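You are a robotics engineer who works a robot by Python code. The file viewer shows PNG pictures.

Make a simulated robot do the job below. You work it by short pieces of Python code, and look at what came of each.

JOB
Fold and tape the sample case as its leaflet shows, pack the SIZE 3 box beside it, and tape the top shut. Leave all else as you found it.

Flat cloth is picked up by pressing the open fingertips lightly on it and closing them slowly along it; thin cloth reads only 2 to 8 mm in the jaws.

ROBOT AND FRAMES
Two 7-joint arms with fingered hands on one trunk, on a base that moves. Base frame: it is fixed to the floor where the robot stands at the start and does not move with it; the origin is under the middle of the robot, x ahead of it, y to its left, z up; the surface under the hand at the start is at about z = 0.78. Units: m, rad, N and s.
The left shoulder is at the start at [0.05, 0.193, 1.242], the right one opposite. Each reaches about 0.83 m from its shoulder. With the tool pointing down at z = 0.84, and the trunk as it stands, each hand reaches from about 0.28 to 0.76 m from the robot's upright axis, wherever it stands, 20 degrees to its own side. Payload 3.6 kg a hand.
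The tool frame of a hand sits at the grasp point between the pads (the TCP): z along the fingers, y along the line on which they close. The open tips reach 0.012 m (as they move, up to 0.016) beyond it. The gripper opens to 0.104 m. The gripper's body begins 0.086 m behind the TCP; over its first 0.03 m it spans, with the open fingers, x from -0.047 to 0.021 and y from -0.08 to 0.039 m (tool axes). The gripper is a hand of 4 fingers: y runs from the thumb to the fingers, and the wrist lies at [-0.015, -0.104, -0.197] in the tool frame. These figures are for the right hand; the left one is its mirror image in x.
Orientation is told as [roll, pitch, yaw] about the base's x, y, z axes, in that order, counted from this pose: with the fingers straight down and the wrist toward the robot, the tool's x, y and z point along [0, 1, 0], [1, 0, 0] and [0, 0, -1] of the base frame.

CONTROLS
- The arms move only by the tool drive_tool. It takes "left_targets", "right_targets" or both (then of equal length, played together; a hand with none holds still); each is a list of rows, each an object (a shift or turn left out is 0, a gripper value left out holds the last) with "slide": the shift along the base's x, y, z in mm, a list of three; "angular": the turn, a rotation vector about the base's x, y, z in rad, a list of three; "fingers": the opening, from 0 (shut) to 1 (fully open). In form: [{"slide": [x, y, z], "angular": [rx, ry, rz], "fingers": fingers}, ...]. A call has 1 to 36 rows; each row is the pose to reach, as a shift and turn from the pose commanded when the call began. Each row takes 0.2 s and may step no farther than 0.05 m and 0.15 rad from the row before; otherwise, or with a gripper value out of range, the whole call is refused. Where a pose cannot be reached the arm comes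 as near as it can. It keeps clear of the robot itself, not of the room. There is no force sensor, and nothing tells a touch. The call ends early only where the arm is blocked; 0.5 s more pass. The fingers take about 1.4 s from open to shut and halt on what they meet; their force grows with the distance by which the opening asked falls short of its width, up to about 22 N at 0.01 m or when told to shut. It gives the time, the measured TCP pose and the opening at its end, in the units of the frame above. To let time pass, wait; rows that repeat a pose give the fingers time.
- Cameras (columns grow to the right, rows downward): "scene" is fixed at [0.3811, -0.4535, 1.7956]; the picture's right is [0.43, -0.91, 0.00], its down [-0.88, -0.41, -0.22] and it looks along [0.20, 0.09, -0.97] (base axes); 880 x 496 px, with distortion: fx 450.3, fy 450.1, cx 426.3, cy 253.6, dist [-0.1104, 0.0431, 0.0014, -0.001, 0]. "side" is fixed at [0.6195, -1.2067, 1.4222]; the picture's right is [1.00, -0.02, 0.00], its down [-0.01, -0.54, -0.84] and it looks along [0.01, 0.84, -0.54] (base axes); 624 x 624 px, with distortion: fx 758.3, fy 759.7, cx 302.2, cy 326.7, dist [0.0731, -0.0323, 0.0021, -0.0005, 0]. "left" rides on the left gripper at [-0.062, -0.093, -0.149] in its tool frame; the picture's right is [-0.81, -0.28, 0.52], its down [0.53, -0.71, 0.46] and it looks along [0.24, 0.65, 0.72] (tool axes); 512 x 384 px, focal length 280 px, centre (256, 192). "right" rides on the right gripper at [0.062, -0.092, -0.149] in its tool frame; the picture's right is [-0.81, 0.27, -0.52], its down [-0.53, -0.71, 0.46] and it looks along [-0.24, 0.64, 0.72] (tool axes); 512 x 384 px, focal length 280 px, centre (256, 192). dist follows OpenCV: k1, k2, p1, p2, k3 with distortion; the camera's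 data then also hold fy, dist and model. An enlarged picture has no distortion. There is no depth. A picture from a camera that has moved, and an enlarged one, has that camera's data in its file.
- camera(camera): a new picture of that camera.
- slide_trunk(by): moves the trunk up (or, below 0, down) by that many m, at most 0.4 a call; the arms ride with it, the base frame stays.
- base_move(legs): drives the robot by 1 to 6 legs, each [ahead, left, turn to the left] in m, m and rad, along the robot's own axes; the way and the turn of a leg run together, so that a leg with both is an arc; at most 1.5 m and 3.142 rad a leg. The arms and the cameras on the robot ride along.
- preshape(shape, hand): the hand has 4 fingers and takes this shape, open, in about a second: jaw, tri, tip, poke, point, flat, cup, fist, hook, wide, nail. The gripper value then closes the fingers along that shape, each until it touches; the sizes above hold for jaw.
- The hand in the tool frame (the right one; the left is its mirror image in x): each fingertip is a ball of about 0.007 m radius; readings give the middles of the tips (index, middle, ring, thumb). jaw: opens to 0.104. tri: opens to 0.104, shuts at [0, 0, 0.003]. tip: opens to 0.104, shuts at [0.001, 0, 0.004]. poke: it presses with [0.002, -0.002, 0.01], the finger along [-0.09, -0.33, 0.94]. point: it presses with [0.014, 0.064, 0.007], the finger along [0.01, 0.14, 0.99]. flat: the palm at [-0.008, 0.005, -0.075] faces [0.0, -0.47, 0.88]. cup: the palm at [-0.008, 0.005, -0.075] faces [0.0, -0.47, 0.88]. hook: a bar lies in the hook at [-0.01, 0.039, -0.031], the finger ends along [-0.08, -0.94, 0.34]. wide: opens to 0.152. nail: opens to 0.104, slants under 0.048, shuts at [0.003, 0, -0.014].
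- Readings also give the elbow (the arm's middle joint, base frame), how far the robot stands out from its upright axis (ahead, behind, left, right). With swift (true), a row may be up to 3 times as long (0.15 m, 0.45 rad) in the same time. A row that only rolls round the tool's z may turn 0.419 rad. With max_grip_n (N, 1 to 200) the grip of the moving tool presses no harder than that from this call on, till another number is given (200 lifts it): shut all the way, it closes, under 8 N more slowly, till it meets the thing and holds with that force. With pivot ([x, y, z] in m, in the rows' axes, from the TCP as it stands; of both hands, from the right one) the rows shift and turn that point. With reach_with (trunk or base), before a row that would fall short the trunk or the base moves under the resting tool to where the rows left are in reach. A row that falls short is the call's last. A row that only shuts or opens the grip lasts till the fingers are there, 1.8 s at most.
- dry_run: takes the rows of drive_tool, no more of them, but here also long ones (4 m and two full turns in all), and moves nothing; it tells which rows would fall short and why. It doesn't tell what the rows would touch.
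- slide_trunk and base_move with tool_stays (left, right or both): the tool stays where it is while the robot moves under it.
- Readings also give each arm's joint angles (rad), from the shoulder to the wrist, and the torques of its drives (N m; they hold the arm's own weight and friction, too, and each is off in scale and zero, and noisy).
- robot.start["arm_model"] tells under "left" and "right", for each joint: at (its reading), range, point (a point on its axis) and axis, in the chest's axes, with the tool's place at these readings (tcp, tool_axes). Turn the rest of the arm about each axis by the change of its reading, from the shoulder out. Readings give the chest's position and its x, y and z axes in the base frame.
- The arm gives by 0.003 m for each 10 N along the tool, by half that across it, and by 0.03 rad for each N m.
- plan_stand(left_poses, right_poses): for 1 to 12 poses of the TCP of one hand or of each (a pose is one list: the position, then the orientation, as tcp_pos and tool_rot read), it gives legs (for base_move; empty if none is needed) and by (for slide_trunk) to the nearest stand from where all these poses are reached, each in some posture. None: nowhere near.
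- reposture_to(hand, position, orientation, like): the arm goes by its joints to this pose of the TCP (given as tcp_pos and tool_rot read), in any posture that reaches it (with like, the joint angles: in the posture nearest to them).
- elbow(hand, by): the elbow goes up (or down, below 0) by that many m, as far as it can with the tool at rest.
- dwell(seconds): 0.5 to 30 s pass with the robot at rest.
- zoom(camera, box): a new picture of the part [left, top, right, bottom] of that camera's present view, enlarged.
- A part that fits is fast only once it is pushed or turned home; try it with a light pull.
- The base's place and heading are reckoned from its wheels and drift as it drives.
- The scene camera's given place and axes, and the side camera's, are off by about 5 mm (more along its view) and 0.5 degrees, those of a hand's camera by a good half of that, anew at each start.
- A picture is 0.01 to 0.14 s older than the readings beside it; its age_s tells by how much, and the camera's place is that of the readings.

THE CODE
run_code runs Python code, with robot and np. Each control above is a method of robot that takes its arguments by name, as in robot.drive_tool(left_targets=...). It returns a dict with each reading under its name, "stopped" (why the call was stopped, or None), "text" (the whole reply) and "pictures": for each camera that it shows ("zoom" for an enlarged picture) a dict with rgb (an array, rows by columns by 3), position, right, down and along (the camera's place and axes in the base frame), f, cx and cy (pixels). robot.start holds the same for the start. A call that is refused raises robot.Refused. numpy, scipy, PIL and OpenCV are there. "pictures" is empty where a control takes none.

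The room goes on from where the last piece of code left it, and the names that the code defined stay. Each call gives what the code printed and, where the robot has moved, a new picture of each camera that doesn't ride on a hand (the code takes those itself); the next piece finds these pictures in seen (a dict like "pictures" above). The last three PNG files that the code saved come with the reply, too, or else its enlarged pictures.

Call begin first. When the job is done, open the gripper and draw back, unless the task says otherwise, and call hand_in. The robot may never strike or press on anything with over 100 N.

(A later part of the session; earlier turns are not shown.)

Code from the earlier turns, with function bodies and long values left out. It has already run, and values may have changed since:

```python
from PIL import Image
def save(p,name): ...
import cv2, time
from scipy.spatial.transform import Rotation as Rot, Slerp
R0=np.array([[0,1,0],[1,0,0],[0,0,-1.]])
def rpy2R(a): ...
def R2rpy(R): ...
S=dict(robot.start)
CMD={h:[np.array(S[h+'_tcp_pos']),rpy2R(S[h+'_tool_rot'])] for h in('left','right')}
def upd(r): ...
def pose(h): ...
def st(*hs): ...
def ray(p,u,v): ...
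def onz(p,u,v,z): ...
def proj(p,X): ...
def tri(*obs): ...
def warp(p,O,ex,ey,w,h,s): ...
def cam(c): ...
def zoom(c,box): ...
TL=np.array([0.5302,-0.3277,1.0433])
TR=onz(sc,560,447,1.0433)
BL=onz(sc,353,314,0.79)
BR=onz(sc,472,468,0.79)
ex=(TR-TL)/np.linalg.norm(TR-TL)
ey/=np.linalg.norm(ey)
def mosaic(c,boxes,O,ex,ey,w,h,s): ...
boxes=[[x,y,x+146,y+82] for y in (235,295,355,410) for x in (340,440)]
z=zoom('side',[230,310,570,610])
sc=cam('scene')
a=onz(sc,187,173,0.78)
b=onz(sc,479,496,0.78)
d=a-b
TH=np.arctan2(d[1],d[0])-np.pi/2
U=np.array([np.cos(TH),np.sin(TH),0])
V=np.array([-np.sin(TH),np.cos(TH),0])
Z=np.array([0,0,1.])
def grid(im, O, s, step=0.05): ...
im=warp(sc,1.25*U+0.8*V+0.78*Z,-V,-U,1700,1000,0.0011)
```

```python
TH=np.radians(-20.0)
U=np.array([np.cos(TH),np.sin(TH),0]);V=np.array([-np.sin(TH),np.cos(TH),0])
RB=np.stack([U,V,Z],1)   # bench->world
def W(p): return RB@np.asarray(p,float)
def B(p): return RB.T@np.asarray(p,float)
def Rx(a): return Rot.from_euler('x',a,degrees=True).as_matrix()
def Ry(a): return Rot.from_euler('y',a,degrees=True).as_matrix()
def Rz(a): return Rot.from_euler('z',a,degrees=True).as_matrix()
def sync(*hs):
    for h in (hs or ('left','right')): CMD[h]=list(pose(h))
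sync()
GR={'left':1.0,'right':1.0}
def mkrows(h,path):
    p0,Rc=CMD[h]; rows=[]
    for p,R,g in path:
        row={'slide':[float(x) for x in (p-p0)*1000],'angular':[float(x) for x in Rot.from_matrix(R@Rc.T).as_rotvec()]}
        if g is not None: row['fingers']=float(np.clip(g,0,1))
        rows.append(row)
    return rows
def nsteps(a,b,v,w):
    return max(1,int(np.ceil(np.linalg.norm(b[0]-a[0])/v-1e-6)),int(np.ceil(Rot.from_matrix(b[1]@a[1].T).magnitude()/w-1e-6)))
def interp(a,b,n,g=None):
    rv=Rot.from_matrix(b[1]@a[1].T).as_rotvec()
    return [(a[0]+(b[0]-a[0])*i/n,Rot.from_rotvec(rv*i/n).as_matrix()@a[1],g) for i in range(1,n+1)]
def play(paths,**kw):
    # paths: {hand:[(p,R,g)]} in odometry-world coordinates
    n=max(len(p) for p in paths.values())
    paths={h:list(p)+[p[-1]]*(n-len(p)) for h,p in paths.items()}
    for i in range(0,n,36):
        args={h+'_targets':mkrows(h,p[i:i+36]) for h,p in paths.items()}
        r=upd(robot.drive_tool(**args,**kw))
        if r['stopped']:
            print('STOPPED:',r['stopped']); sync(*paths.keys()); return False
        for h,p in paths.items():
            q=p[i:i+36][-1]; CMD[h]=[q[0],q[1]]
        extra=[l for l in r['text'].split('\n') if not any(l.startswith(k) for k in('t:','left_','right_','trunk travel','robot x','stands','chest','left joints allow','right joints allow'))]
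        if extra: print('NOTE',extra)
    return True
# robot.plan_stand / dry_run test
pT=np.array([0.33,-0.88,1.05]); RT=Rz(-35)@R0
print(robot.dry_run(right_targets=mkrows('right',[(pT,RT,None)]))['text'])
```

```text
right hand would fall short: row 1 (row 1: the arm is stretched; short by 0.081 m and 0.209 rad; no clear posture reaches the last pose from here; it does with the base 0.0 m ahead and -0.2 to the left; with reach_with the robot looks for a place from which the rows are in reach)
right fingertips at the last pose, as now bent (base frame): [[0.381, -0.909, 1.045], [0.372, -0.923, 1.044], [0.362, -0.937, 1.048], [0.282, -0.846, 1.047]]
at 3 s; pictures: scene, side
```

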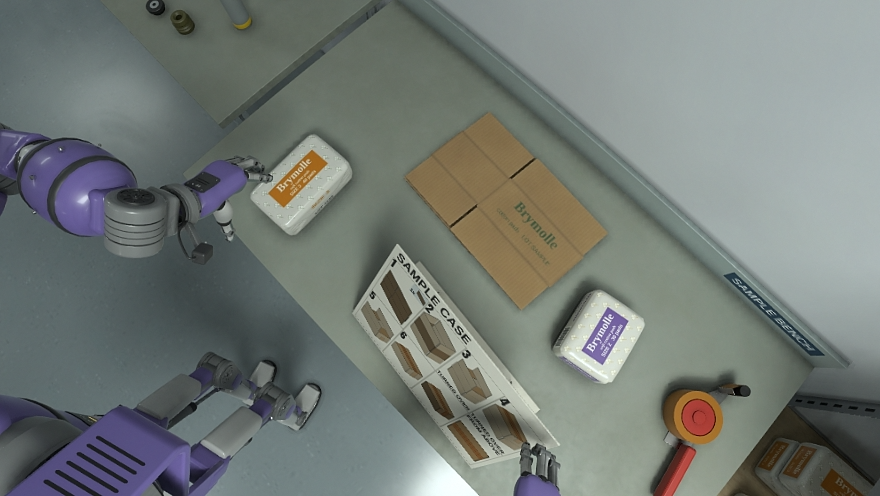

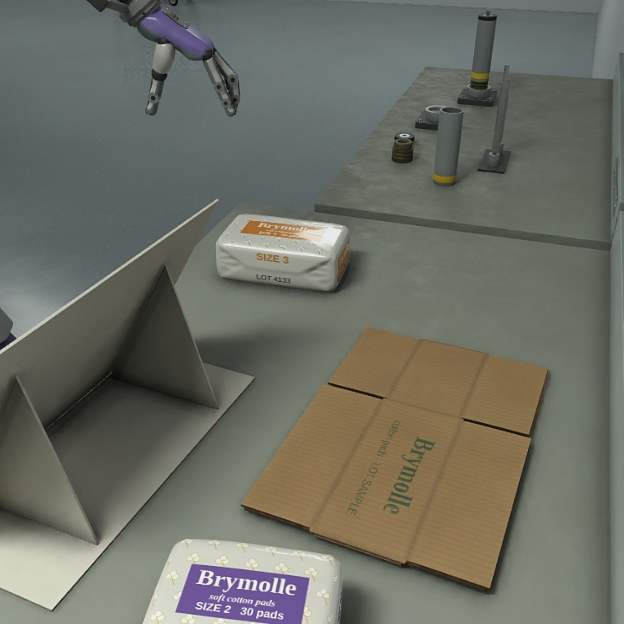

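```python
RBW=RB.copy(); TBW=np.zeros(3)    # true bench frame -> odometry world
def toW(p,R=None):
    q=RBW@np.asarray(p,float)+TBW
    return q if R is None else (q,RBW@R)
def toB(p,R=None):
    q=RBW.T@(np.asarray(p,float)-TBW)
    return q if R is None else (q,RBW.T@R)
def cur(h): return toB(*CMD[h])
def meas(h): return toB(*pose(h))
def seg(h,wps,v=0.03,w=0.12,start=None):
    a=start or CMD[h]; path=[]
    for wp in wps:
        p,R=wp[0],wp[1]; g=wp[2] if len(wp)>2 else None
        pa,Ra=toB(a[0],a[1])
        b=toW(pa if p is None else p, Ra if R is None else R)
        path+=interp(a,b,nsteps(a,b,v,w),g); a=b
    return path
def go(h,p=None,R=None,g=None,v=0.03,w=0.12,**kw):
    return play({h:seg(h,[(p,R,g)],v,w)},**kw)
def via(h,wps,v=0.03,w=0.12,**kw): return play({h:seg(h,wps,v,w)},**kw)
def go2(l,r,v=0.03,w=0.12,**kw):
    T={}
    for h,x in (('left',l),('right',r)):
        pa,Ra=cur(h); T[h]=(toW(pa if x[0] is None else x[0],Ra if x[1] is None else x[1]),x[2] if len(x)>2 else None)
    n=max(nsteps(CMD[h],T[h][0],v,w) for h in T)
    return play({h:interp(CMD[h],T[h][0],n,T[h][1]) for h in T},**kw)
def rel(h,d,g=None,v=0.03,**kw): return go(h,cur(h)[0]+np.array(d),None,g,v=v,**kw)
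def grip(h,g,**kw): return play({h:[(CMD[h][0],CMD[h][1],g)]},**kw)
def dry(h,wps,v=0.05,w=0.15):
    path=seg(h,wps,v,w)
    if len(path)>36: path=[path[int(round(i))] for i in np.linspace(0,len(path)-1,36)]
    print(robot.dry_run(**{h+'_targets':mkrows(h,path)})['text'])
def sb(*hs):
    for h in (hs or ('left','right')):
        p,R=meas(h); pc,Rc=cur(h)
        print(h,'p',p.round(4),'err mm',((p-pc)*1000).round(1),'rot err',np.degrees(Rot.from_matrix(R@Rc.T).as_rotvec()).round(1),'open',S[h+'_opening'],'q',S[h+'_joint angles'],'el',toB(S[h+'_elbow']).round(3))
    x,y,a=S['robot x, y, heading']
    print('t',S['t'],'base',toB([x,y,0]).round(3)[:2],round(np.degrees(a-np.arctan2(RBW[1,0],RBW[0,0])),1),'chest',toB(S['chest position']).round(3),'bow',round(np.degrees(np.arcsin(-S['chest axes'][0][2])),1),'trunk',S['trunk travel left (down, up)'])
def base_to(u,v,a=0,**kw):
    x,y,h=S['robot x, y, heading']; t=toW([u,v,0]); ht=np.radians(a)+np.arctan2(RBW[1,0],RBW[0,0])
    legs=[]
    if abs(ht-h)>0.01: legs.append([0,0,float(ht-h)])
    else: ht=h
    d=t[:2]-np.array([x,y]); c,s=np.cos(ht),np.sin(ht)
    if np.linalg.norm(d)>0.003: legs.append([float(c*d[0]+s*d[1]),float(-s*d[0]+c*d[1]),0])
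    r=upd(robot.base_move(legs=legs,**kw)); sync(); print('base stop:',r['stopped'])
    return r
go2((toB([0.40,0.15,1.15]),None),(toB([0.36,-0.35,1.15]),None)); sb()
r=base_to(0.08,-0.55); sb(); print(r['text'])
```

```text
left p [0.3232 0.2778 1.1485] err mm [-1.4  0.  -1.5] rot err [-0.1 -0.1 -0.1] open 0.1037 q [1.955, 0.977, -1.136, 2.421, 1.272, -1.752, 1.342] el [0.083 0.495 1.256]
right p [ 0.4578 -0.2064  1.1489] err mm [-0.2 -0.6 -1.1] rot err [-0.5  0.1 -0.2] open 0.1035 q [-0.515, 1.407, 1.379, 2.34, 1.461, -1.471, 0.609] el [ 0.209 -0.461  1.222]
t 5.9 base [-0.     0.003] 20.0 chest [0.03  0.01  1.248] bow 20.9 trunk [-0.469, 0.068]
base stop: None
left p [ 0.4777 -0.4041  1.1479] err mm [0. 0. 0.] rot err [0. 0. 0.] open 0.1037 q [1.957, 0.974, -1.136, 2.421, 1.271, -1.756, 1.344] el [ 0.327 -0.119  1.252]
right p [ 0.4386 -0.9037  1.1492] err mm [0. 0. 0.] rot err [0. 0. 0.] open 0.1035 q [-0.517, 1.403, 1.379, 2.34, 1.461, -1.47, 0.607] el [ 0.116 -1.056  1.222]
t 12.4 base [ 0.079 -0.553] -0.2 chest [ 0.111 -0.552  1.247] bow 20.9 trunk [-0.467, 0.069]
t: 12.4
left_tcp_pos: [0.3107, -0.5431, 1.1479]
left_tool_rot: [0.0, 0.001, -0.349]
left_opening: 0.1037
left_shape: jaw
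left_fingertips: [[-0.0064, 0.0587, 0.0035], [0.0111, 0.059, 0.0039], [0.028, 0.0597, 0.0008], [-0.0001, -0.0585, 0.0012]]
left_joint angles: [1.957, 0.974, -1.136, 2.421, 1.271, -1.756, 1.344]
left_joint torques: [13.57, 0.0, 6.4, -3.01, -0.85, 0.21, 0.02]
left_elbow: [0.2672, -0.2234, 1.2515]
right_tcp_pos: [0.1031, -0.9992, 1.1492]
right_tool_rot: [-0.003, 0.001, -0.349]
right_opening: 0.1035
right_shape: jaw
right_fingertips: [[0.0061, 0.058, 0.0031], [-0.0102, 0.0588, 0.0035], [-0.0281, 0.0584, -0.0003], [-0.0001, -0.0584, 0.0013]]
right_joint angles: [-0.517, 1.403, 1.379, 2.34, 1.461, -1.47, 0.607]
right_joint torques: [4.65, 6.64, 4.56, -1.04, -0.38, 0.59, 0.03]
right_elbow: [-0.2524, -1.0324, 1.2221]
trunk travel left (down, up): [-0.467, 0.069]
robot x, y, heading: [-0.115, -0.5463, -0.352]
stands out: [0.475, 0.26, 0.506, 0.571]
chest position: [-0.0846, -0.5569, 1.2471]
chest axes: [[0.8771, -0.3215, -0.3568], [0.3441, 0.9389, -0.0002], [0.3351, -0.1226, 0.9342]]
at 12 s; pictures: scene, side
```

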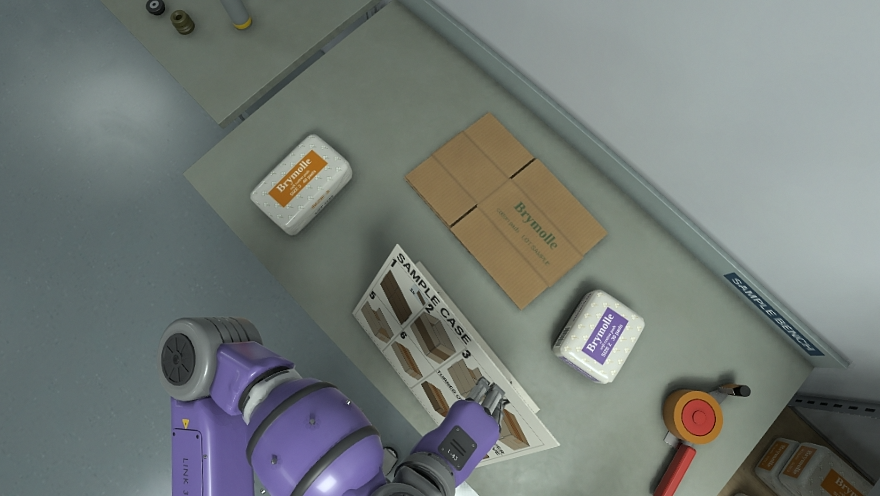

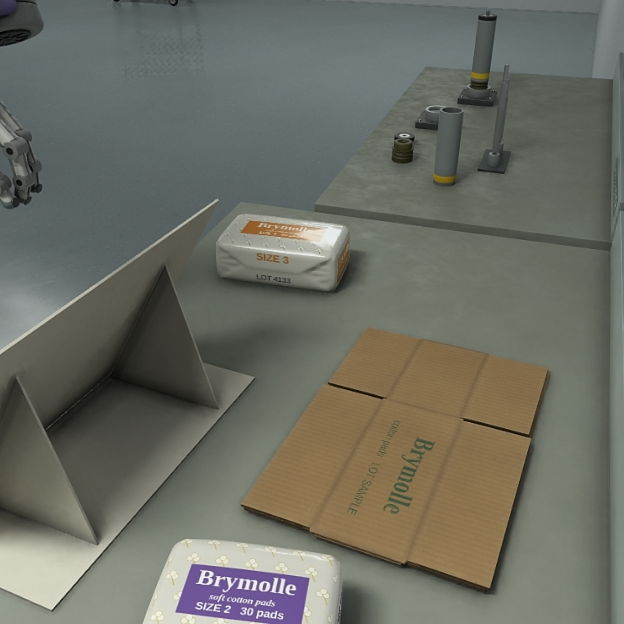

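```python
save(cam('right'),'a.png')
go('right',[0.62,-0.86,1.05]); sb('right')
g1=cam('right'); save(g1,'b.png')
```

```text
right p [ 0.6194 -0.8599  1.0498] err mm [-0.6  0.1 -0.2] rot err [ 0.2 -0.1 -0.1] open 0.1035 q [-0.768, 1.977, 1.073, 1.857, 1.239, -0.941, 0.824] el [ 0.268 -1.025  1.283]
t 14.6 base [ 0.079 -0.553] -0.2 chest [ 0.112 -0.555  1.243] bow 21.5 trunk [-0.467, 0.069]
at 15 s; pictures: scene, side, a.png, b.png
```

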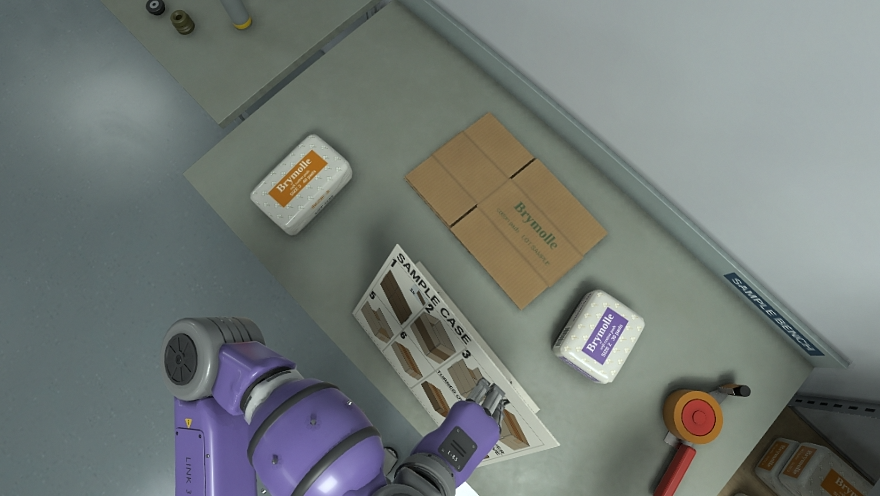

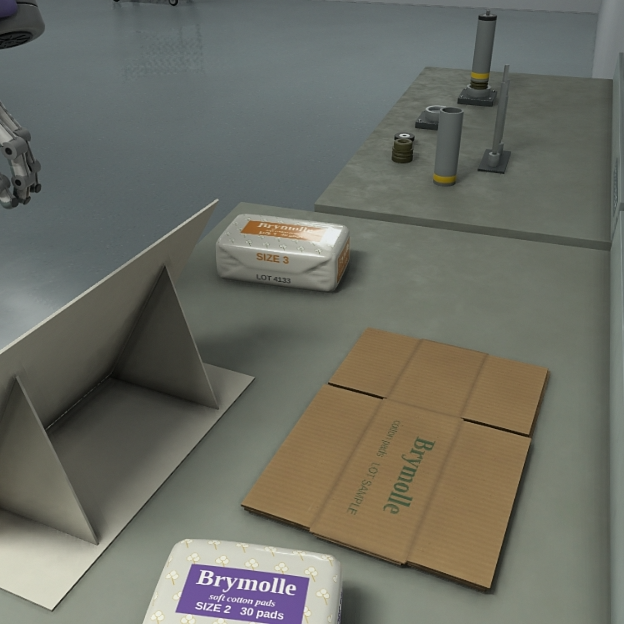

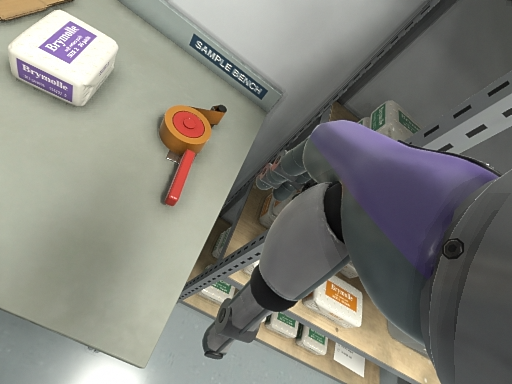

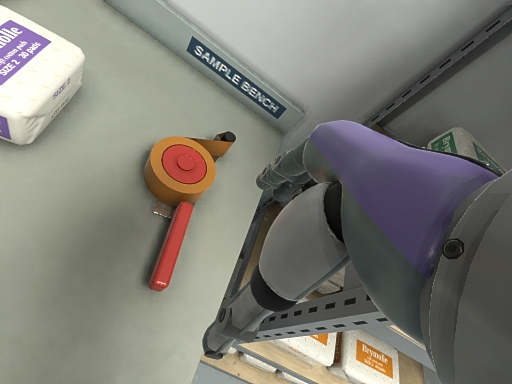

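```python
def bray(p,u,v):
    o,d=ray(p,u,v)
    if p.get('fixed',False) or np.linalg.norm(o-[0.3811,-0.4535,1.7956])<1e-3 or np.linalg.norm(o-[0.6195,-1.2067,1.4222])<1e-3: return RB.T@o,RB.T@d
    return toB(o),RBW.T@d
for z in (0.5,0.7,0.9,1.0): print(z,toB(onz(g1,300,320,z)),toB(onz(g1,350,308,z)))
save(zoom('right',[120,110,280,300]),'a.png')
dry('right',[([0.76,-0.84,0.96],Rz(-15)@R0)])
```

```text
0.5 [ 0.8236 -1.3025  0.5   ] [ 0.9436 -1.4943  0.5   ]
0.7 [ 0.7386 -1.1577  0.7   ] [ 0.8242 -1.2944  0.7   ]
0.9 [ 0.6536 -1.0128  0.9   ] [ 0.7048 -1.0946  0.9   ]
1.0 [ 0.6111 -0.9404  1.    ] [ 0.6451 -0.9947  1.    ]
every row is in reach
right fingertips at the last pose, as now bent (base frame): [[0.477, -1.078, 0.957], [0.468, -1.092, 0.956], [0.458, -1.106, 0.96], [0.378, -1.016, 0.958]]
at 15 s; pictures: scene, side, a.png
```

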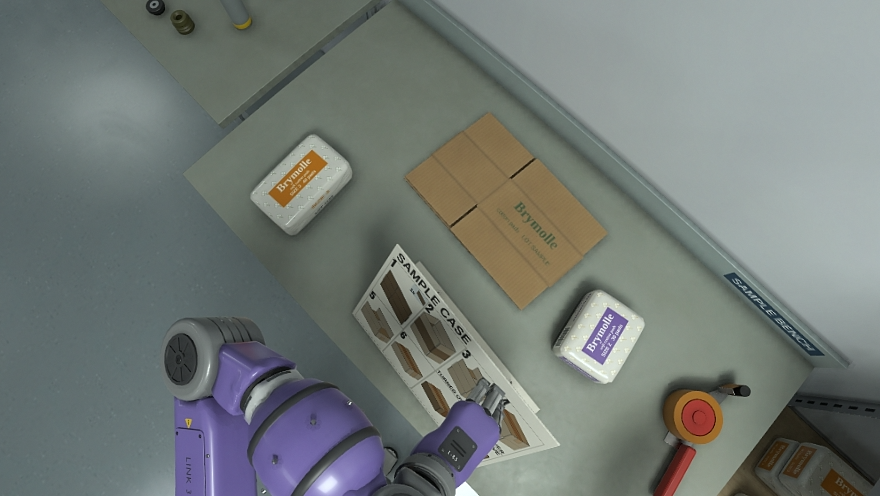

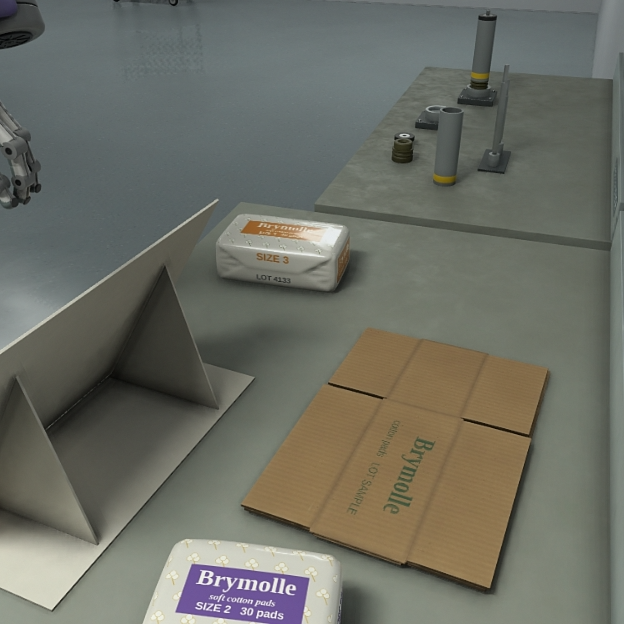

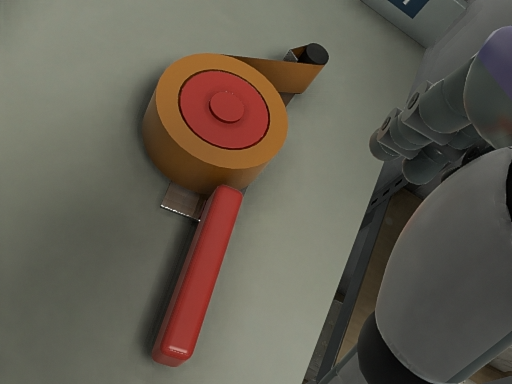

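```python
go('right',[0.76,-0.84,0.96],Rz(-10)@R0); sb('right')
g2=cam('right'); save(g2,'a.png')
hp=proj(g2,toW([0.96,-0.82,0.82])); print(hp)
g2z=zoom('right',[hp[0]-50,hp[1]-38,hp[0]+50,hp[1]+38]); save(g2z,'b.png')
dry('right',[([0.84,-0.80,0.93],Rz(-20)@R0)])
```

```text
right p [ 0.7613 -0.8402  0.9603] err mm [ 1.3 -0.2  0.3] rot err [ 0.4  0.  -0.1] open 0.1035 q [-1.058, 2.494, 1.004, 1.131, 1.375, -0.688, 0.885] el [ 0.393 -0.916  1.256]
t 16.3 base [ 0.079 -0.553] -0.2 chest [ 0.113 -0.553  1.242] bow 21.5 trunk [-0.463, 0.073]
[210.6535 143.7156]
right hand would fall short: row 1, 2 (row 1: joint 1, 2 at its end (1 is at the shoulder); short by 0.025 m and 0.052 rad; the last pose is in reach with the trunk moved by -0.05 m; with reach_with the robot looks for a place from which the rows are in reach)
right fingertips at the last pose, as now bent (base frame): [[0.563, -1.072, 0.927], [0.553, -1.086, 0.926], [0.542, -1.099, 0.93], [0.47, -1.001, 0.928]]
at 16 s; pictures: scene, side, a.png, b.png
```

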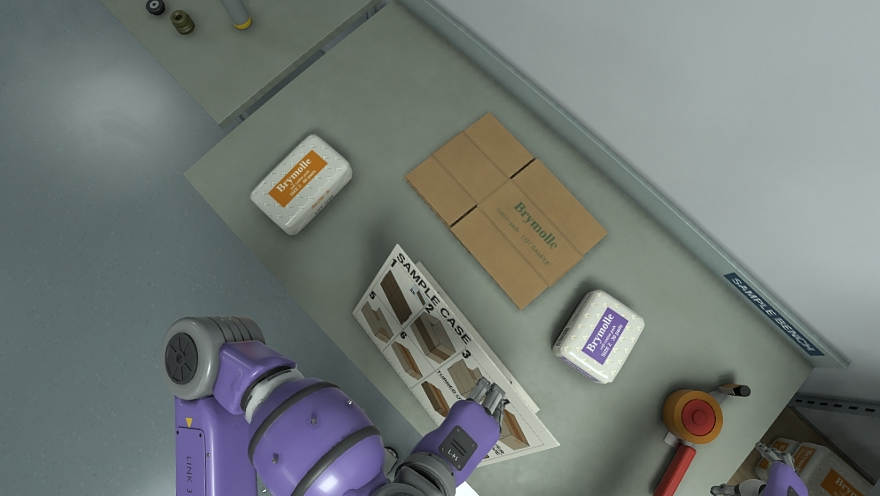

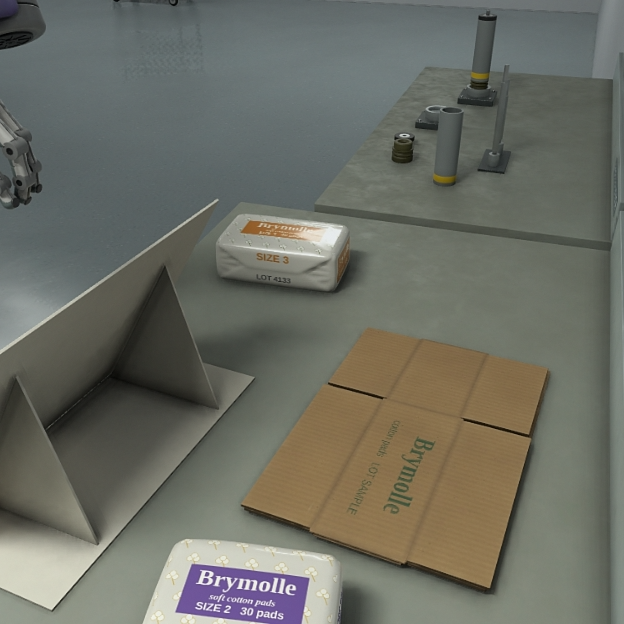

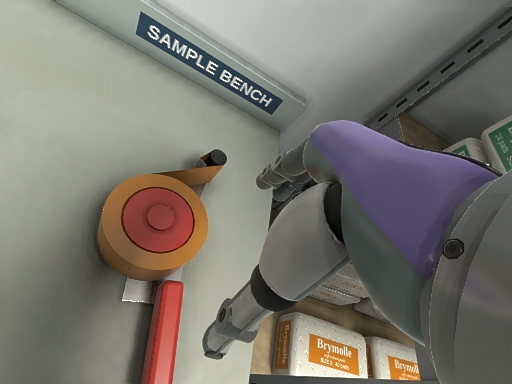

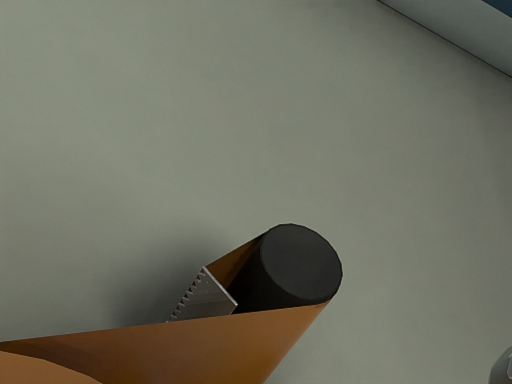

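```python
def btri(*obs):
    A=np.zeros((3,3));b=np.zeros(3);L=[]
    for p,u,v in obs:
        o,d=bray(p,u,v);M=np.eye(3)-np.outer(d,d);A+=M;b+=M@o;L.append((o,M))
    X=np.linalg.solve(A,b); return X.round(4),[round(float(np.linalg.norm(M@(X-o))),4) for o,M in L]
def bz(p,u,v,z):
    o,d=bray(p,u,v); return (o+d*(z-o[2])/d[2]).round(4)
def isfixed(p): return np.linalg.norm(p['position']-np.array([0.3811,-0.4535,1.7956]))<1e-3 or np.linalg.norm(p['position']-np.array([0.6195,-1.2067,1.4222]))<1e-3
def bproj(p,X):
    X=np.asarray(X,float)
    return proj(p,X@RB.T if isfixed(p) else X@RBW.T+TBW)
def top(p,u1,v1,z,w,h,s,step=0.05):
    uu,vv=np.meshgrid(np.arange(w),np.arange(h))
    X=np.stack([u1-vv*s,v1-uu*s,np.full(uu.shape,z)],-1)
    m=bproj(p,X).astype(np.float32)
    return grid(cv2.remap(p['rgb'].astype(np.uint8),m[...,0],m[...,1],cv2.INTER_CUBIC),(u1,v1),s,step)
g2f=zoom('right',[60,130,300,384])
print('roller',btri((g1,229.5,136.5),(g2,218,157.5)))
print('hub',btri((g1,185.5,160),(g2,160.5,216.5)))
go('right',[0.80,-0.76,0.95],Rz(-20)@R0); sb('right')
g3=cam('right'); save(g3,'a.png')
hp=bproj(g3,[0.96,-0.82,0.82]); print(hp)
g3z=zoom('right',[hp[0]-50,hp[1]-38,hp[0]+50,hp[1]+38]); save(g3z,'b.png')
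Image.fromarray(np.hstack([top(g2f,1.02,-0.70,0.836,500,1000,0.0004,0.02),top(zoom('scene',[640,370,780,496]),1.02,-0.70,0.836,500,1000,0.0004,0.02)])).save('c.png')
```

```text
roller (array([ 0.9224, -0.8302,  0.8424]), [0.0001, 0.0001])
hub (array([ 0.8109, -0.7893,  0.8514]), [0.0003, 0.0003])
NOTE ['right hand out of reach, approached as far as the arm can: row 2 (row 2: joint 1, 2 at its end (1 is at the shoulder); short by 0.03 m and 0.052 rad)']
right p [ 0.7729 -0.8147  0.9574] err mm [-27.1 -54.7   7.4] rot err [ 0.2 -0.4  6.6] open 0.1035 q [-1.162, 2.56, 1.173, 1.059, 1.243, -0.798, 0.969] el [ 0.405 -0.897  1.236]
t 17.0 base [ 0.079 -0.553] -0.2 chest [ 0.11  -0.553  1.244] bow 21.3 trunk [-0.463, 0.073]
[218.3484 153.4027]
at 17 s; pictures: scene, side, a.png, b.png, c.png
```

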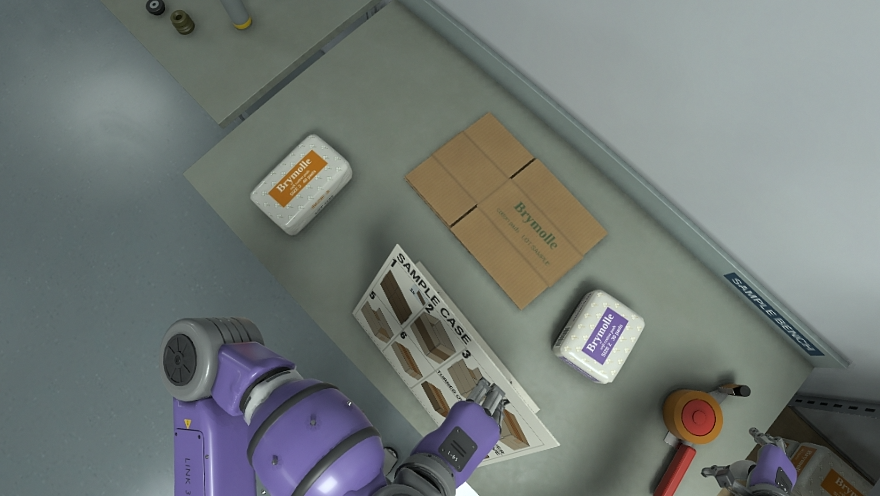

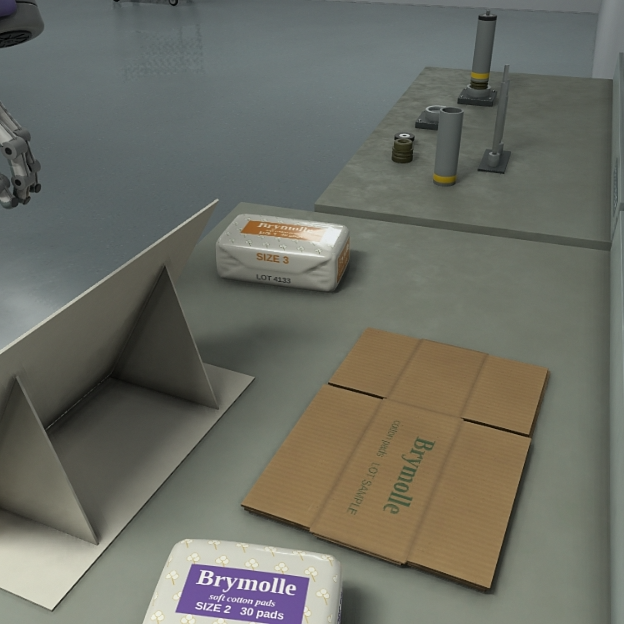

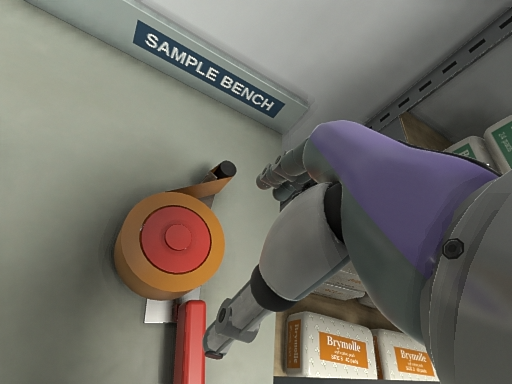

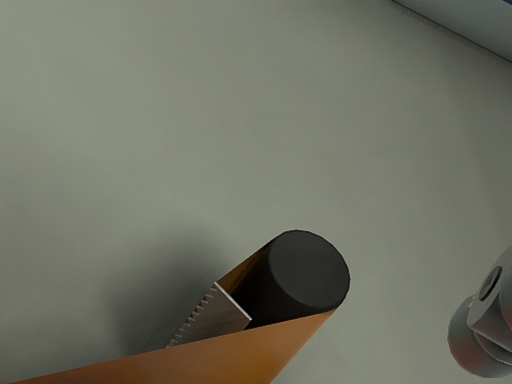

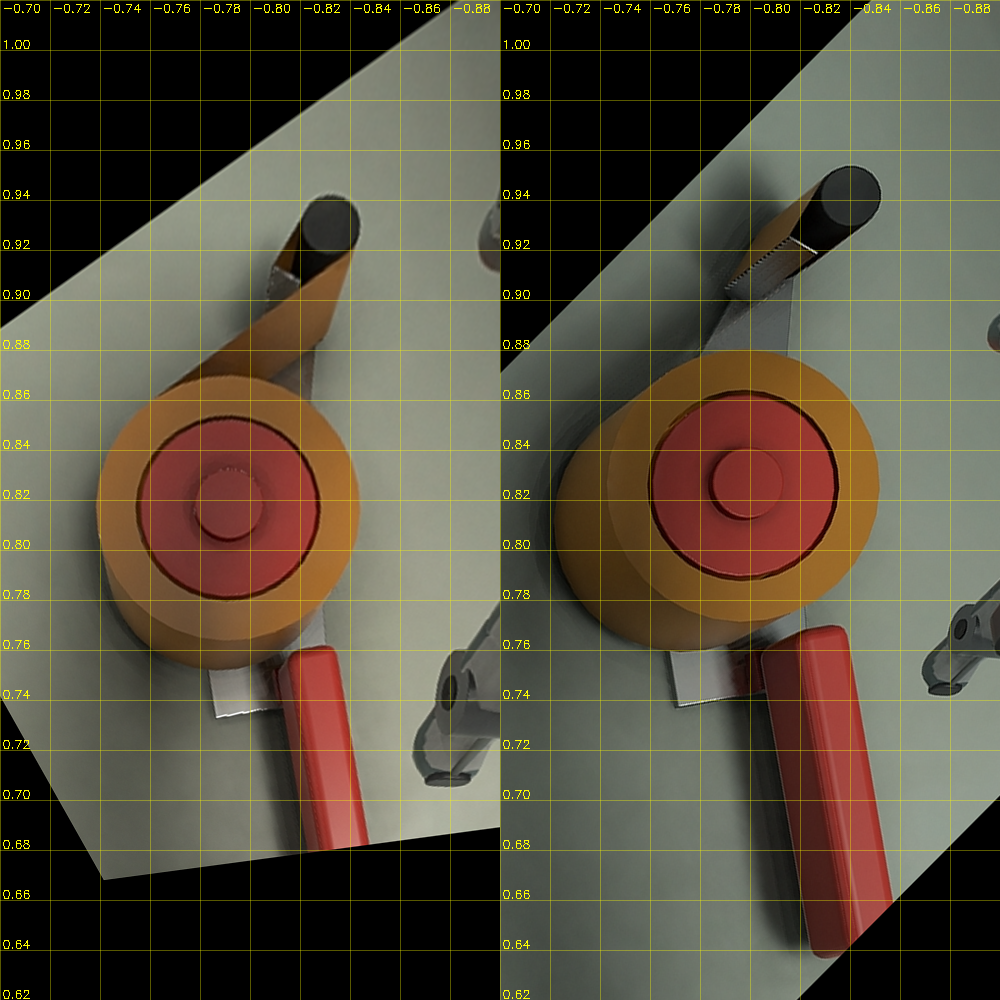

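```python
def play(paths,**kw):
    n=max(len(p) for p in paths.values())
    paths={h:list(p)+[p[-1]]*(n-len(p)) for h,p in paths.items()}
    for i in range(0,n,36):
        args={h+'_targets':mkrows(h,p[i:i+36]) for h,p in paths.items()}
        r=upd(robot.drive_tool(**args,**kw))
        extra=[l for l in r['text'].split('\n') if not any(l.startswith(k) for k in('t:','left_','right_','trunk travel','robot x','stands','chest','left joints allow','right joints allow'))]
        if extra: print('NOTE',extra)
        if r['stopped'] or any('out of reach' in l for l in extra):
            print('STOPPED:',r['stopped']); sync(*paths.keys()); raise RuntimeError('motion stopped')
        for h,p in paths.items():
            q=p[i:i+36][-1]; CMD[h]=[q[0],q[1]]
    return True
sync()
GUN0=dict(scene=cam('scene'),g1=g1,g2=g2,g3=g3)
rel('right',[0,0,0.02]); sb('right')
via('right',[([0.65,-0.82,1.05],R0),([0.45,-0.80,1.15],R0)]); sb()
r=base_to(0.08,0.2); sb()
```

```text
right p [ 0.772  -0.8126  0.9762] err mm [-1.   2.1 -1.2] rot err [ 0. -0.  0.] open 0.1035 q [-1.124, 2.55, 1.176, 1.08, 1.265, -0.829, 0.953] el [ 0.406 -0.898  1.247]
t 17.6 base [ 0.079 -0.553] -0.2 chest [ 0.11  -0.553  1.244] bow 21.3 trunk [-0.463, 0.073]
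left p [ 0.4781 -0.4045  1.1486] err mm [ 1.4 -0.8 -0.2] rot err [-0.   0.1  0. ] open 0.1037 q [1.969, 0.972, -1.131, 2.419, 1.283, -1.761, 1.346] el [ 0.327 -0.117  1.256]
right p [ 0.4501 -0.7989  1.1488] err mm [ 0.1  1.1 -1.2] rot err [-0.3  0.1 -0.2] open 0.1036 q [-0.405, 1.731, 1.227, 2.48, 1.428, -1.435, 1.075] el [ 0.188 -1.051  1.285]
t 20.8 base [ 0.079 -0.553] -0.2 chest [ 0.111 -0.553  1.244] bow 21.3 trunk [-0.463, 0.073]
base stop: None
left p [0.4767 0.3537 1.1494] err mm [0. 0. 0.] rot err [0. 0. 0.] open 0.1037 q [1.97, 0.972, -1.131, 2.419, 1.283, -1.761, 1.346] el [0.328 0.64  1.254]
right p [ 0.4505 -0.0417  1.1477] err mm [0. 0. 0.] rot err [0. 0. 0.] open 0.1036 q [-0.405, 1.733, 1.227, 2.478, 1.429, -1.435, 1.073] el [ 0.189 -0.29   1.287]
t 27.7 base [0.079 0.205] 0.1 chest [0.112 0.204 1.244] bow 21.3 trunk [-0.464, 0.072]
at 28 s; pictures: scene, side
```

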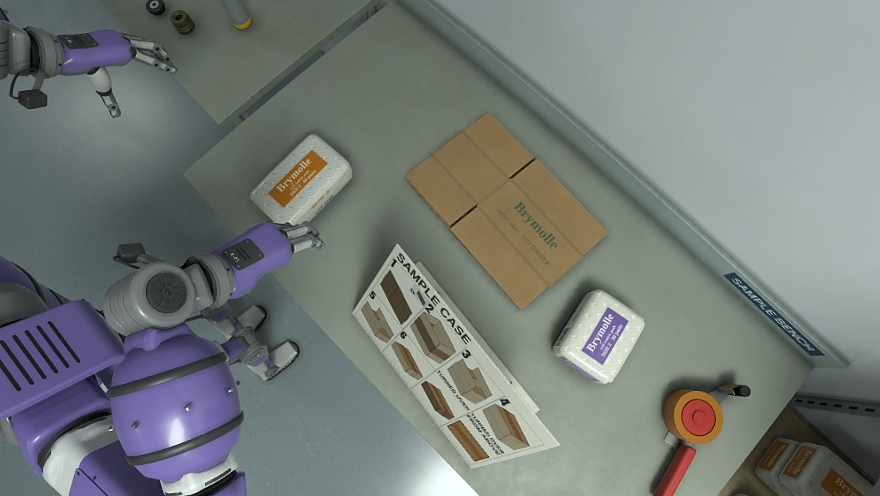

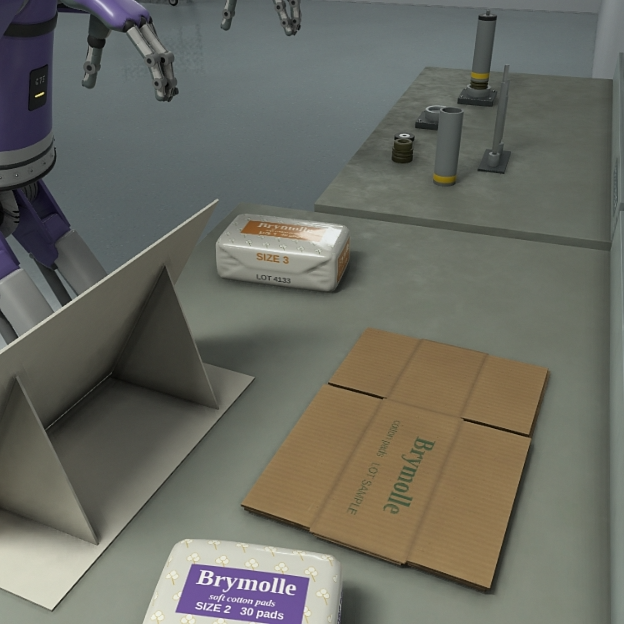

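```python
from scipy.optimize import least_squares
AM=robot.start['arm_model']
def rodr(a,t):
    K=np.array([[0,-a[2],a[1]],[a[2],0,-a[0]],[-a[1],a[0],0]]); return np.eye(3)+np.sin(t)*K+(1-np.cos(t))*K@K
AX={h:np.array(AM[h]['axis'])/np.linalg.norm(AM[h]['axis'],axis=1)[:,None] for h in AM}
PT={h:np.array(AM[h]['point']) for h in AM}; RG={h:np.array(AM[h]['range']) for h in AM}
def fk_c(h,q):
    R=np.eye(3);t=np.zeros(3);pts=[];axs=[]
    for i in range(7):
        p=PT[h][i]; pts.append(R@p+t); axs.append(R@AX[h][i])
        Ri=rodr(AX[h][i],q[i]-AM[h]['at'][i]); t=t+R@(p-Ri@p); R=R@Ri
    return R@np.array(AM[h]['tcp'])+t, R@np.array(AM[h]['tool_axes']).T, np.array(pts), np.array(axs)
def chest():
    return toB(S['chest position'],np.array(S['chest axes']).T)
def fk(h,q,ch=None):
    c,Rc=ch or chest(); p,R,pts,ax=fk_c(h,q); return Rc@p+c,Rc@R,pts@Rc.T+c
for h in('left','right'):
    p,R,pts=fk(h,S[h+'_joint angles']); print(p,meas(h)[0],np.abs(R-meas(h)[1]).max()); print(pts)
def ik(h,p,R,q0=None,ch=None,margin=0.05,it=60):
    c,Rc=ch or chest(); pt=Rc.T@(np.asarray(p)-c); Rt=Rc.T@R
    q=np.array(q0 if q0 is not None else S[h+'_joint angles'],float); lo=RG[h][:,0]+margin; hi=RG[h][:,1]-margin
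    for k in range(it):
        pp,RR,pts,ax=fk_c(h,q)
        e=np.r_[pt-pp,0.3*Rot.from_matrix(Rt@RR.T).as_rotvec()]
        if np.linalg.norm(e)<3e-4: break
        J=np.vstack([np.cross(ax,pp-pts).T,0.3*ax.T]); free=np.ones(7,bool)
        for _ in range(3):
            Jf=J*free; dq=Jf.T@np.linalg.solve(Jf@Jf.T+1e-4*np.eye(6),e)
            bad=((q<=lo+1e-6)&(dq<0))|((q>=hi-1e-6)&(dq>0))
            if not bad.any(): break
            free&=~bad
        m=np.abs(dq).max(); q=np.clip(q+dq*min(1,0.3/max(m,1e-9)),lo,hi)
    return q,float(np.linalg.norm(e))
def iks(h,p,R,n=12,ch=None,seed=0):
    rg=np.random.default_rng(seed); out=[]
    for i in range(n):
        q0=None if i==0 else rg.uniform(RG[h][:,0]*0.8,RG[h][:,1]*0.8)
        q,e=ik(h,p,R,q0,ch)
        if e<1e-3: out.append((min((q-RG[h][:,0]).min(),(RG[h][:,1]-q).min()),q))
    return sorted(out,key=lambda x:-x[0])
l0=cam('left');r0=cam('right'); save(l0,'a.png'); save(r0,'b.png')
```

```text
[0.477  0.3533 1.1489] [0.4767 0.3537 1.1494] 0.0012129548178857032
[[0.1304 0.3285 1.2369]
 [0.1305 0.3965 1.2369]
 [0.1833 0.4738 1.2383]
 [0.3279 0.6392 1.2548]
 [0.3606 0.5557 1.291 ]
 [0.3729 0.3683 1.3464]
 [0.4059 0.3684 1.3025]]
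[ 0.4506 -0.0417  1.1491] [ 0.4505 -0.0417  1.1477] 0.002316760967830432
[[ 0.1302  0.0793  1.2368]
 [ 0.1302  0.0113  1.2368]
 [ 0.1407 -0.081   1.2476]
 [ 0.1912 -0.2923  1.2851]
 [ 0.2562 -0.2263  1.3129]
 [ 0.3464 -0.0557  1.3465]
 [ 0.3795 -0.056   1.3026]]
at 28 s; pictures: a.png, b.png
```

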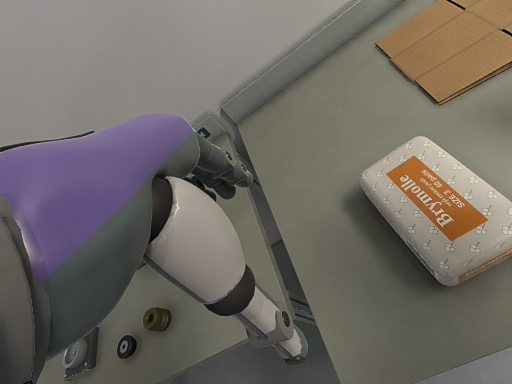

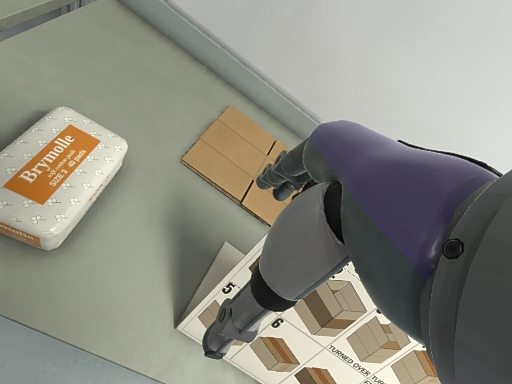

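```python
r=base_to(0.18,0.18); sb(); print(S['stands out'])
VIEWS=[]
def hview(h,box=None):
    p=cam(h) if box is None else zoom(h,box); p=dict(p); p['hand']=h; p['tcp']=pose(h); return p
def full(c,k=2):
    # sharp k-times picture of the whole view from k*k zooms
    w,h={'scene':(880,496),'side':(624,624)}.get(c,(512,384))
    out=None
    for i in range(k):
        for j in range(k):
            z=zoom(c,[j*w//k,i*h//k,(j+1)*w//k,(i+1)*h//k])
            if out is None:
                base=cam(c); out=dict(z); out['f']=base['f']*k; out['cx']=base['cx']*k; out['cy']=base['cy']*k; out['rgb']=np.zeros((h*k,w*k,3),np.uint8); out.pop('fy',None)
            s=out['f']/z['f']; M=np.array([[s,0,out['cx']-s*z['cx']],[0,s,out['cy']-s*z['cy']]])
            im=cv2.warpAffine(z['rgb'].astype(np.uint8),M,(w*k,h*k),flags=cv2.INTER_CUBIC); m=cv2.warpAffine(np.full(z['rgb'].shape[:2],255,np.uint8),M,(w*k,h*k))>254
            out['rgb'][m]=im[m]
    if c in('left','right'): out['hand']=c; out['tcp']=pose(c)
    out['cam']=c
    return out
go2(([0.60,0.38,1.05],R0),([0.58,0.05,1.10],R0)); sb()
a=full('left'); b=full('right'); save(a,'a.png'); save(b,'b.png'); VIEWS+=[a,b]
```

```text
base stop: None
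left p [0.5764 0.3277 1.1495] err mm [0. 0. 0.] rot err [0. 0. 0.] open 0.1037 q [1.97, 0.972, -1.131, 2.419, 1.283, -1.761, 1.346] el [0.428 0.614 1.256]
right p [ 0.5502 -0.0697  1.149 ] err mm [0. 0. 0.] rot err [0. 0. 0.] open 0.1036 q [-0.405, 1.733, 1.227, 2.478, 1.429, -1.435, 1.073] el [ 0.291 -0.318  1.285]
t 29.5 base [0.176 0.178] -0.1 chest [0.212 0.179 1.244] bow 21.3 trunk [-0.464, 0.072]
[0.474, 0.26, 0.506, 0.562]
left p [0.6002 0.3809 1.0501] err mm [0.2 0.9 0.1] rot err [-0.1  0.1  0. ] open 0.1037 q [1.684, 1.201, -1.241, 2.423, 0.976, -1.461, 1.203] el [0.37  0.652 1.211]
right p [0.582  0.0539 1.0993] err mm [ 2.   3.9 -0.7] rot err [-0.3  0.  -0.2] open 0.1036 q [-0.592, 2.26, 1.175, 2.452, 1.22, -1.328, 1.62] el [ 0.416 -0.239  1.353]
t 31.0 base [0.176 0.178] -0.1 chest [0.213 0.178 1.246] bow 21.3 trunk [-0.464, 0.072]
at 31 s; pictures: scene, side, a.png, b.png
```

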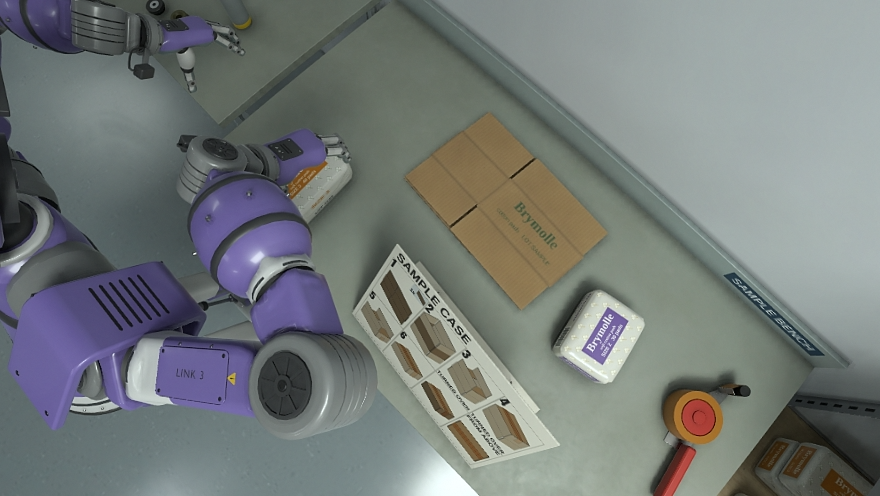

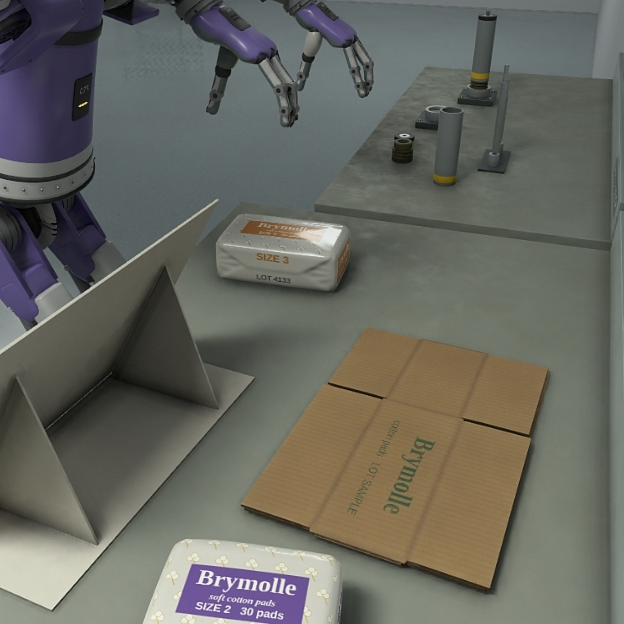

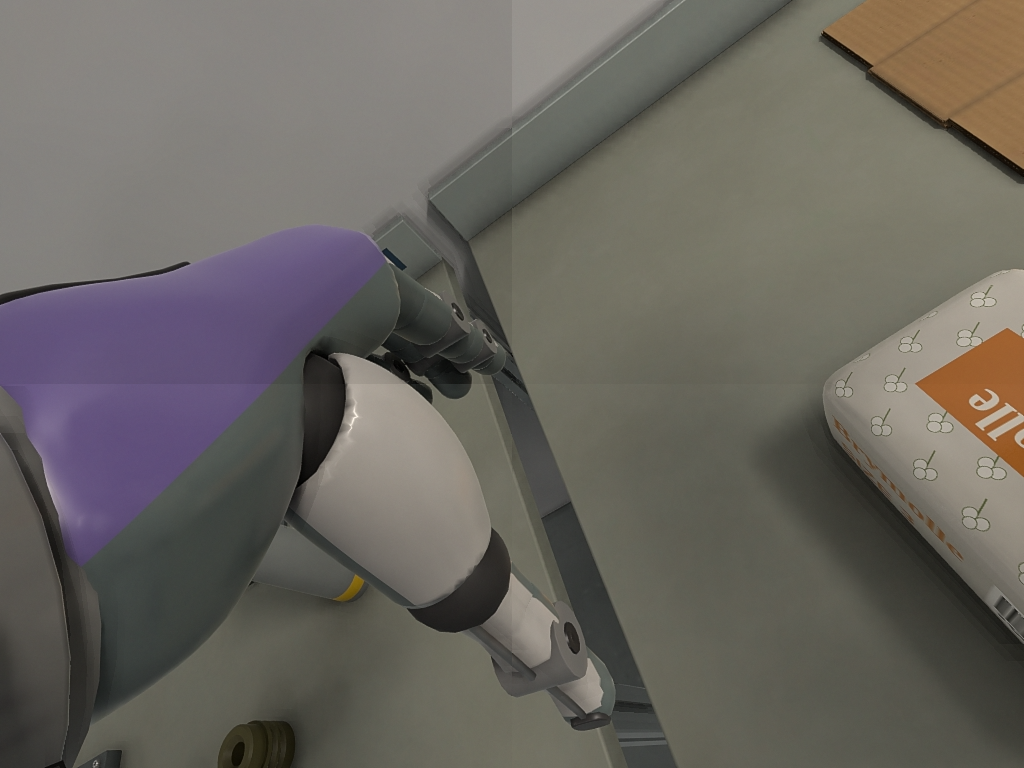

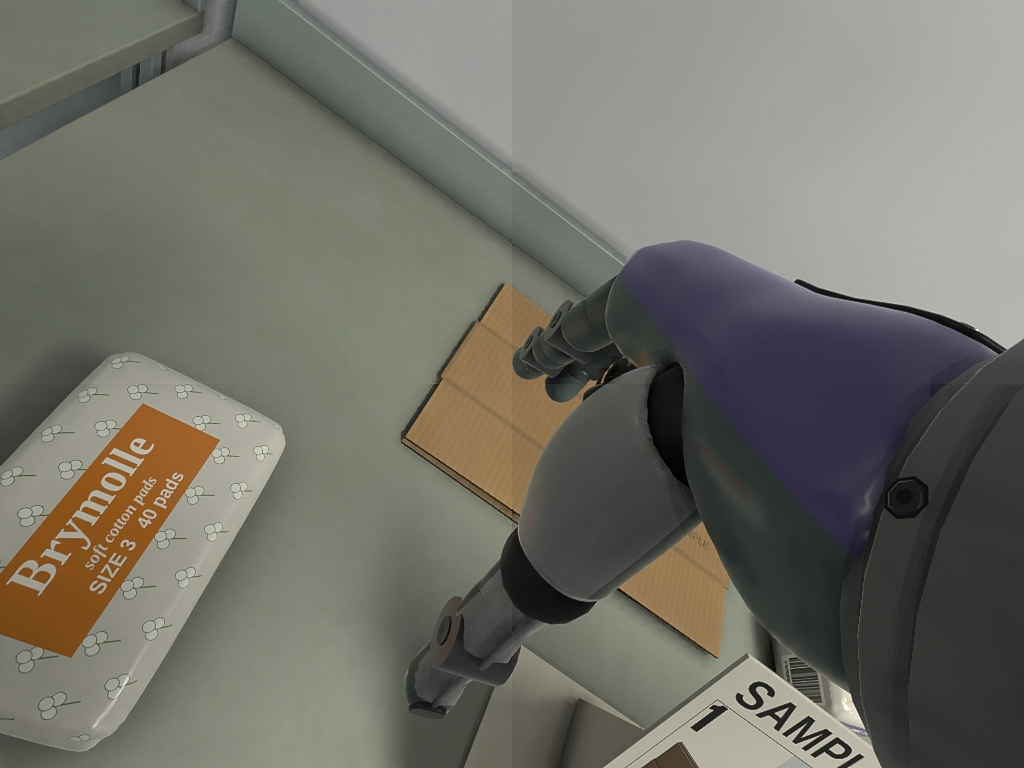

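```python
go2(([0.55,0.36,1.08],Rz(-30)@R0),([0.70,-0.08,1.12],Rz(20)@R0)); sb()
a=full('left'); b=full('right'); VIEWS+=[a,b]
go2(([0.75,0.25,1.05],Rz(-25)@R0),([0.60,-0.15,1.15],Rz(30)@R0)); sb()
c=full('left'); d=full('right'); VIEWS+=[c,d]
go2(([0.62,0.45,1.12],Rz(-15)@R0),([0.42,-0.2,1.15],Rz(0)@R0)); sb()
e=full('left'); f=full('right'); VIEWS+=[e,f]
Image.fromarray(np.vstack([np.hstack([x['rgb'][::2,::2] for x in (a,c,e)]),np.hstack([x['rgb'][::2,::2] for x in (b,d,f)])])).save('a.png')
SC=full('scene',4); SD=full('side',3); VIEWS+=[SC,SD]
```

```text
left p [0.5523 0.3594 1.0813] err mm [ 2.3 -0.6  1.3] rot err [ 0.1 -0.2 -0. ] open 0.1037 q [1.733, 1.361, -1.178, 2.494, 1.312, -1.194, 0.656] el [0.322 0.671 1.232]
right p [ 0.6993 -0.078   1.1204] err mm [-0.7  2.   0.4] rot err [ 0.2  0.3 -0.2] open 0.1036 q [-0.667, 1.995, 1.161, 1.878, 1.559, -0.984, 0.415] el [ 0.369 -0.286  1.306]
t 32.7 base [0.176 0.178] -0.1 chest [0.212 0.178 1.246] bow 21.1 trunk [-0.464, 0.072]
left p [0.7515 0.2487 1.0495] err mm [ 1.5 -1.3 -0.5] rot err [ 0.1 -0.1 -0. ] open 0.1037 q [1.78, 0.653, -1.312, 1.717, 1.091, -1.213, 0.637] el [0.495 0.537 1.2  ]
right p [ 0.5994 -0.1469  1.1508] err mm [-0.6  3.1  0.8] rot err [ 0.3 -0.1  0.1] open 0.1036 q [-0.478, 1.606, 1.211, 2.033, 1.765, -1.23, -0.002] el [ 0.269 -0.328  1.25 ]
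t 34.9 base [0.176 0.178] -0.1 chest [0.214 0.178 1.243] bow 21.4 trunk [-0.464, 0.072]
left p [0.6217 0.4494 1.1188] err mm [ 1.7 -0.6 -1.2] rot err [ 0.1 -0.1 -0.2] open 0.1037 q [1.81, 1.395, -1.127, 2.196, 1.398, -1.279, 0.559] el [0.314 0.672 1.236]
right p [ 0.421  -0.1989  1.1498] err mm [ 1.   1.1 -0.2] rot err [ 0.2  0.1 -0.1] open 0.1036 q [-0.353, 1.026, 1.618, 2.508, 1.689, -1.782, 0.403] el [ 0.137 -0.297  1.134]
t 37.4 base [0.176 0.178] -0.1 chest [0.212 0.178 1.243] bow 21.5 trunk [-0.464, 0.072]
at 37 s; pictures: scene, side, a.png
```

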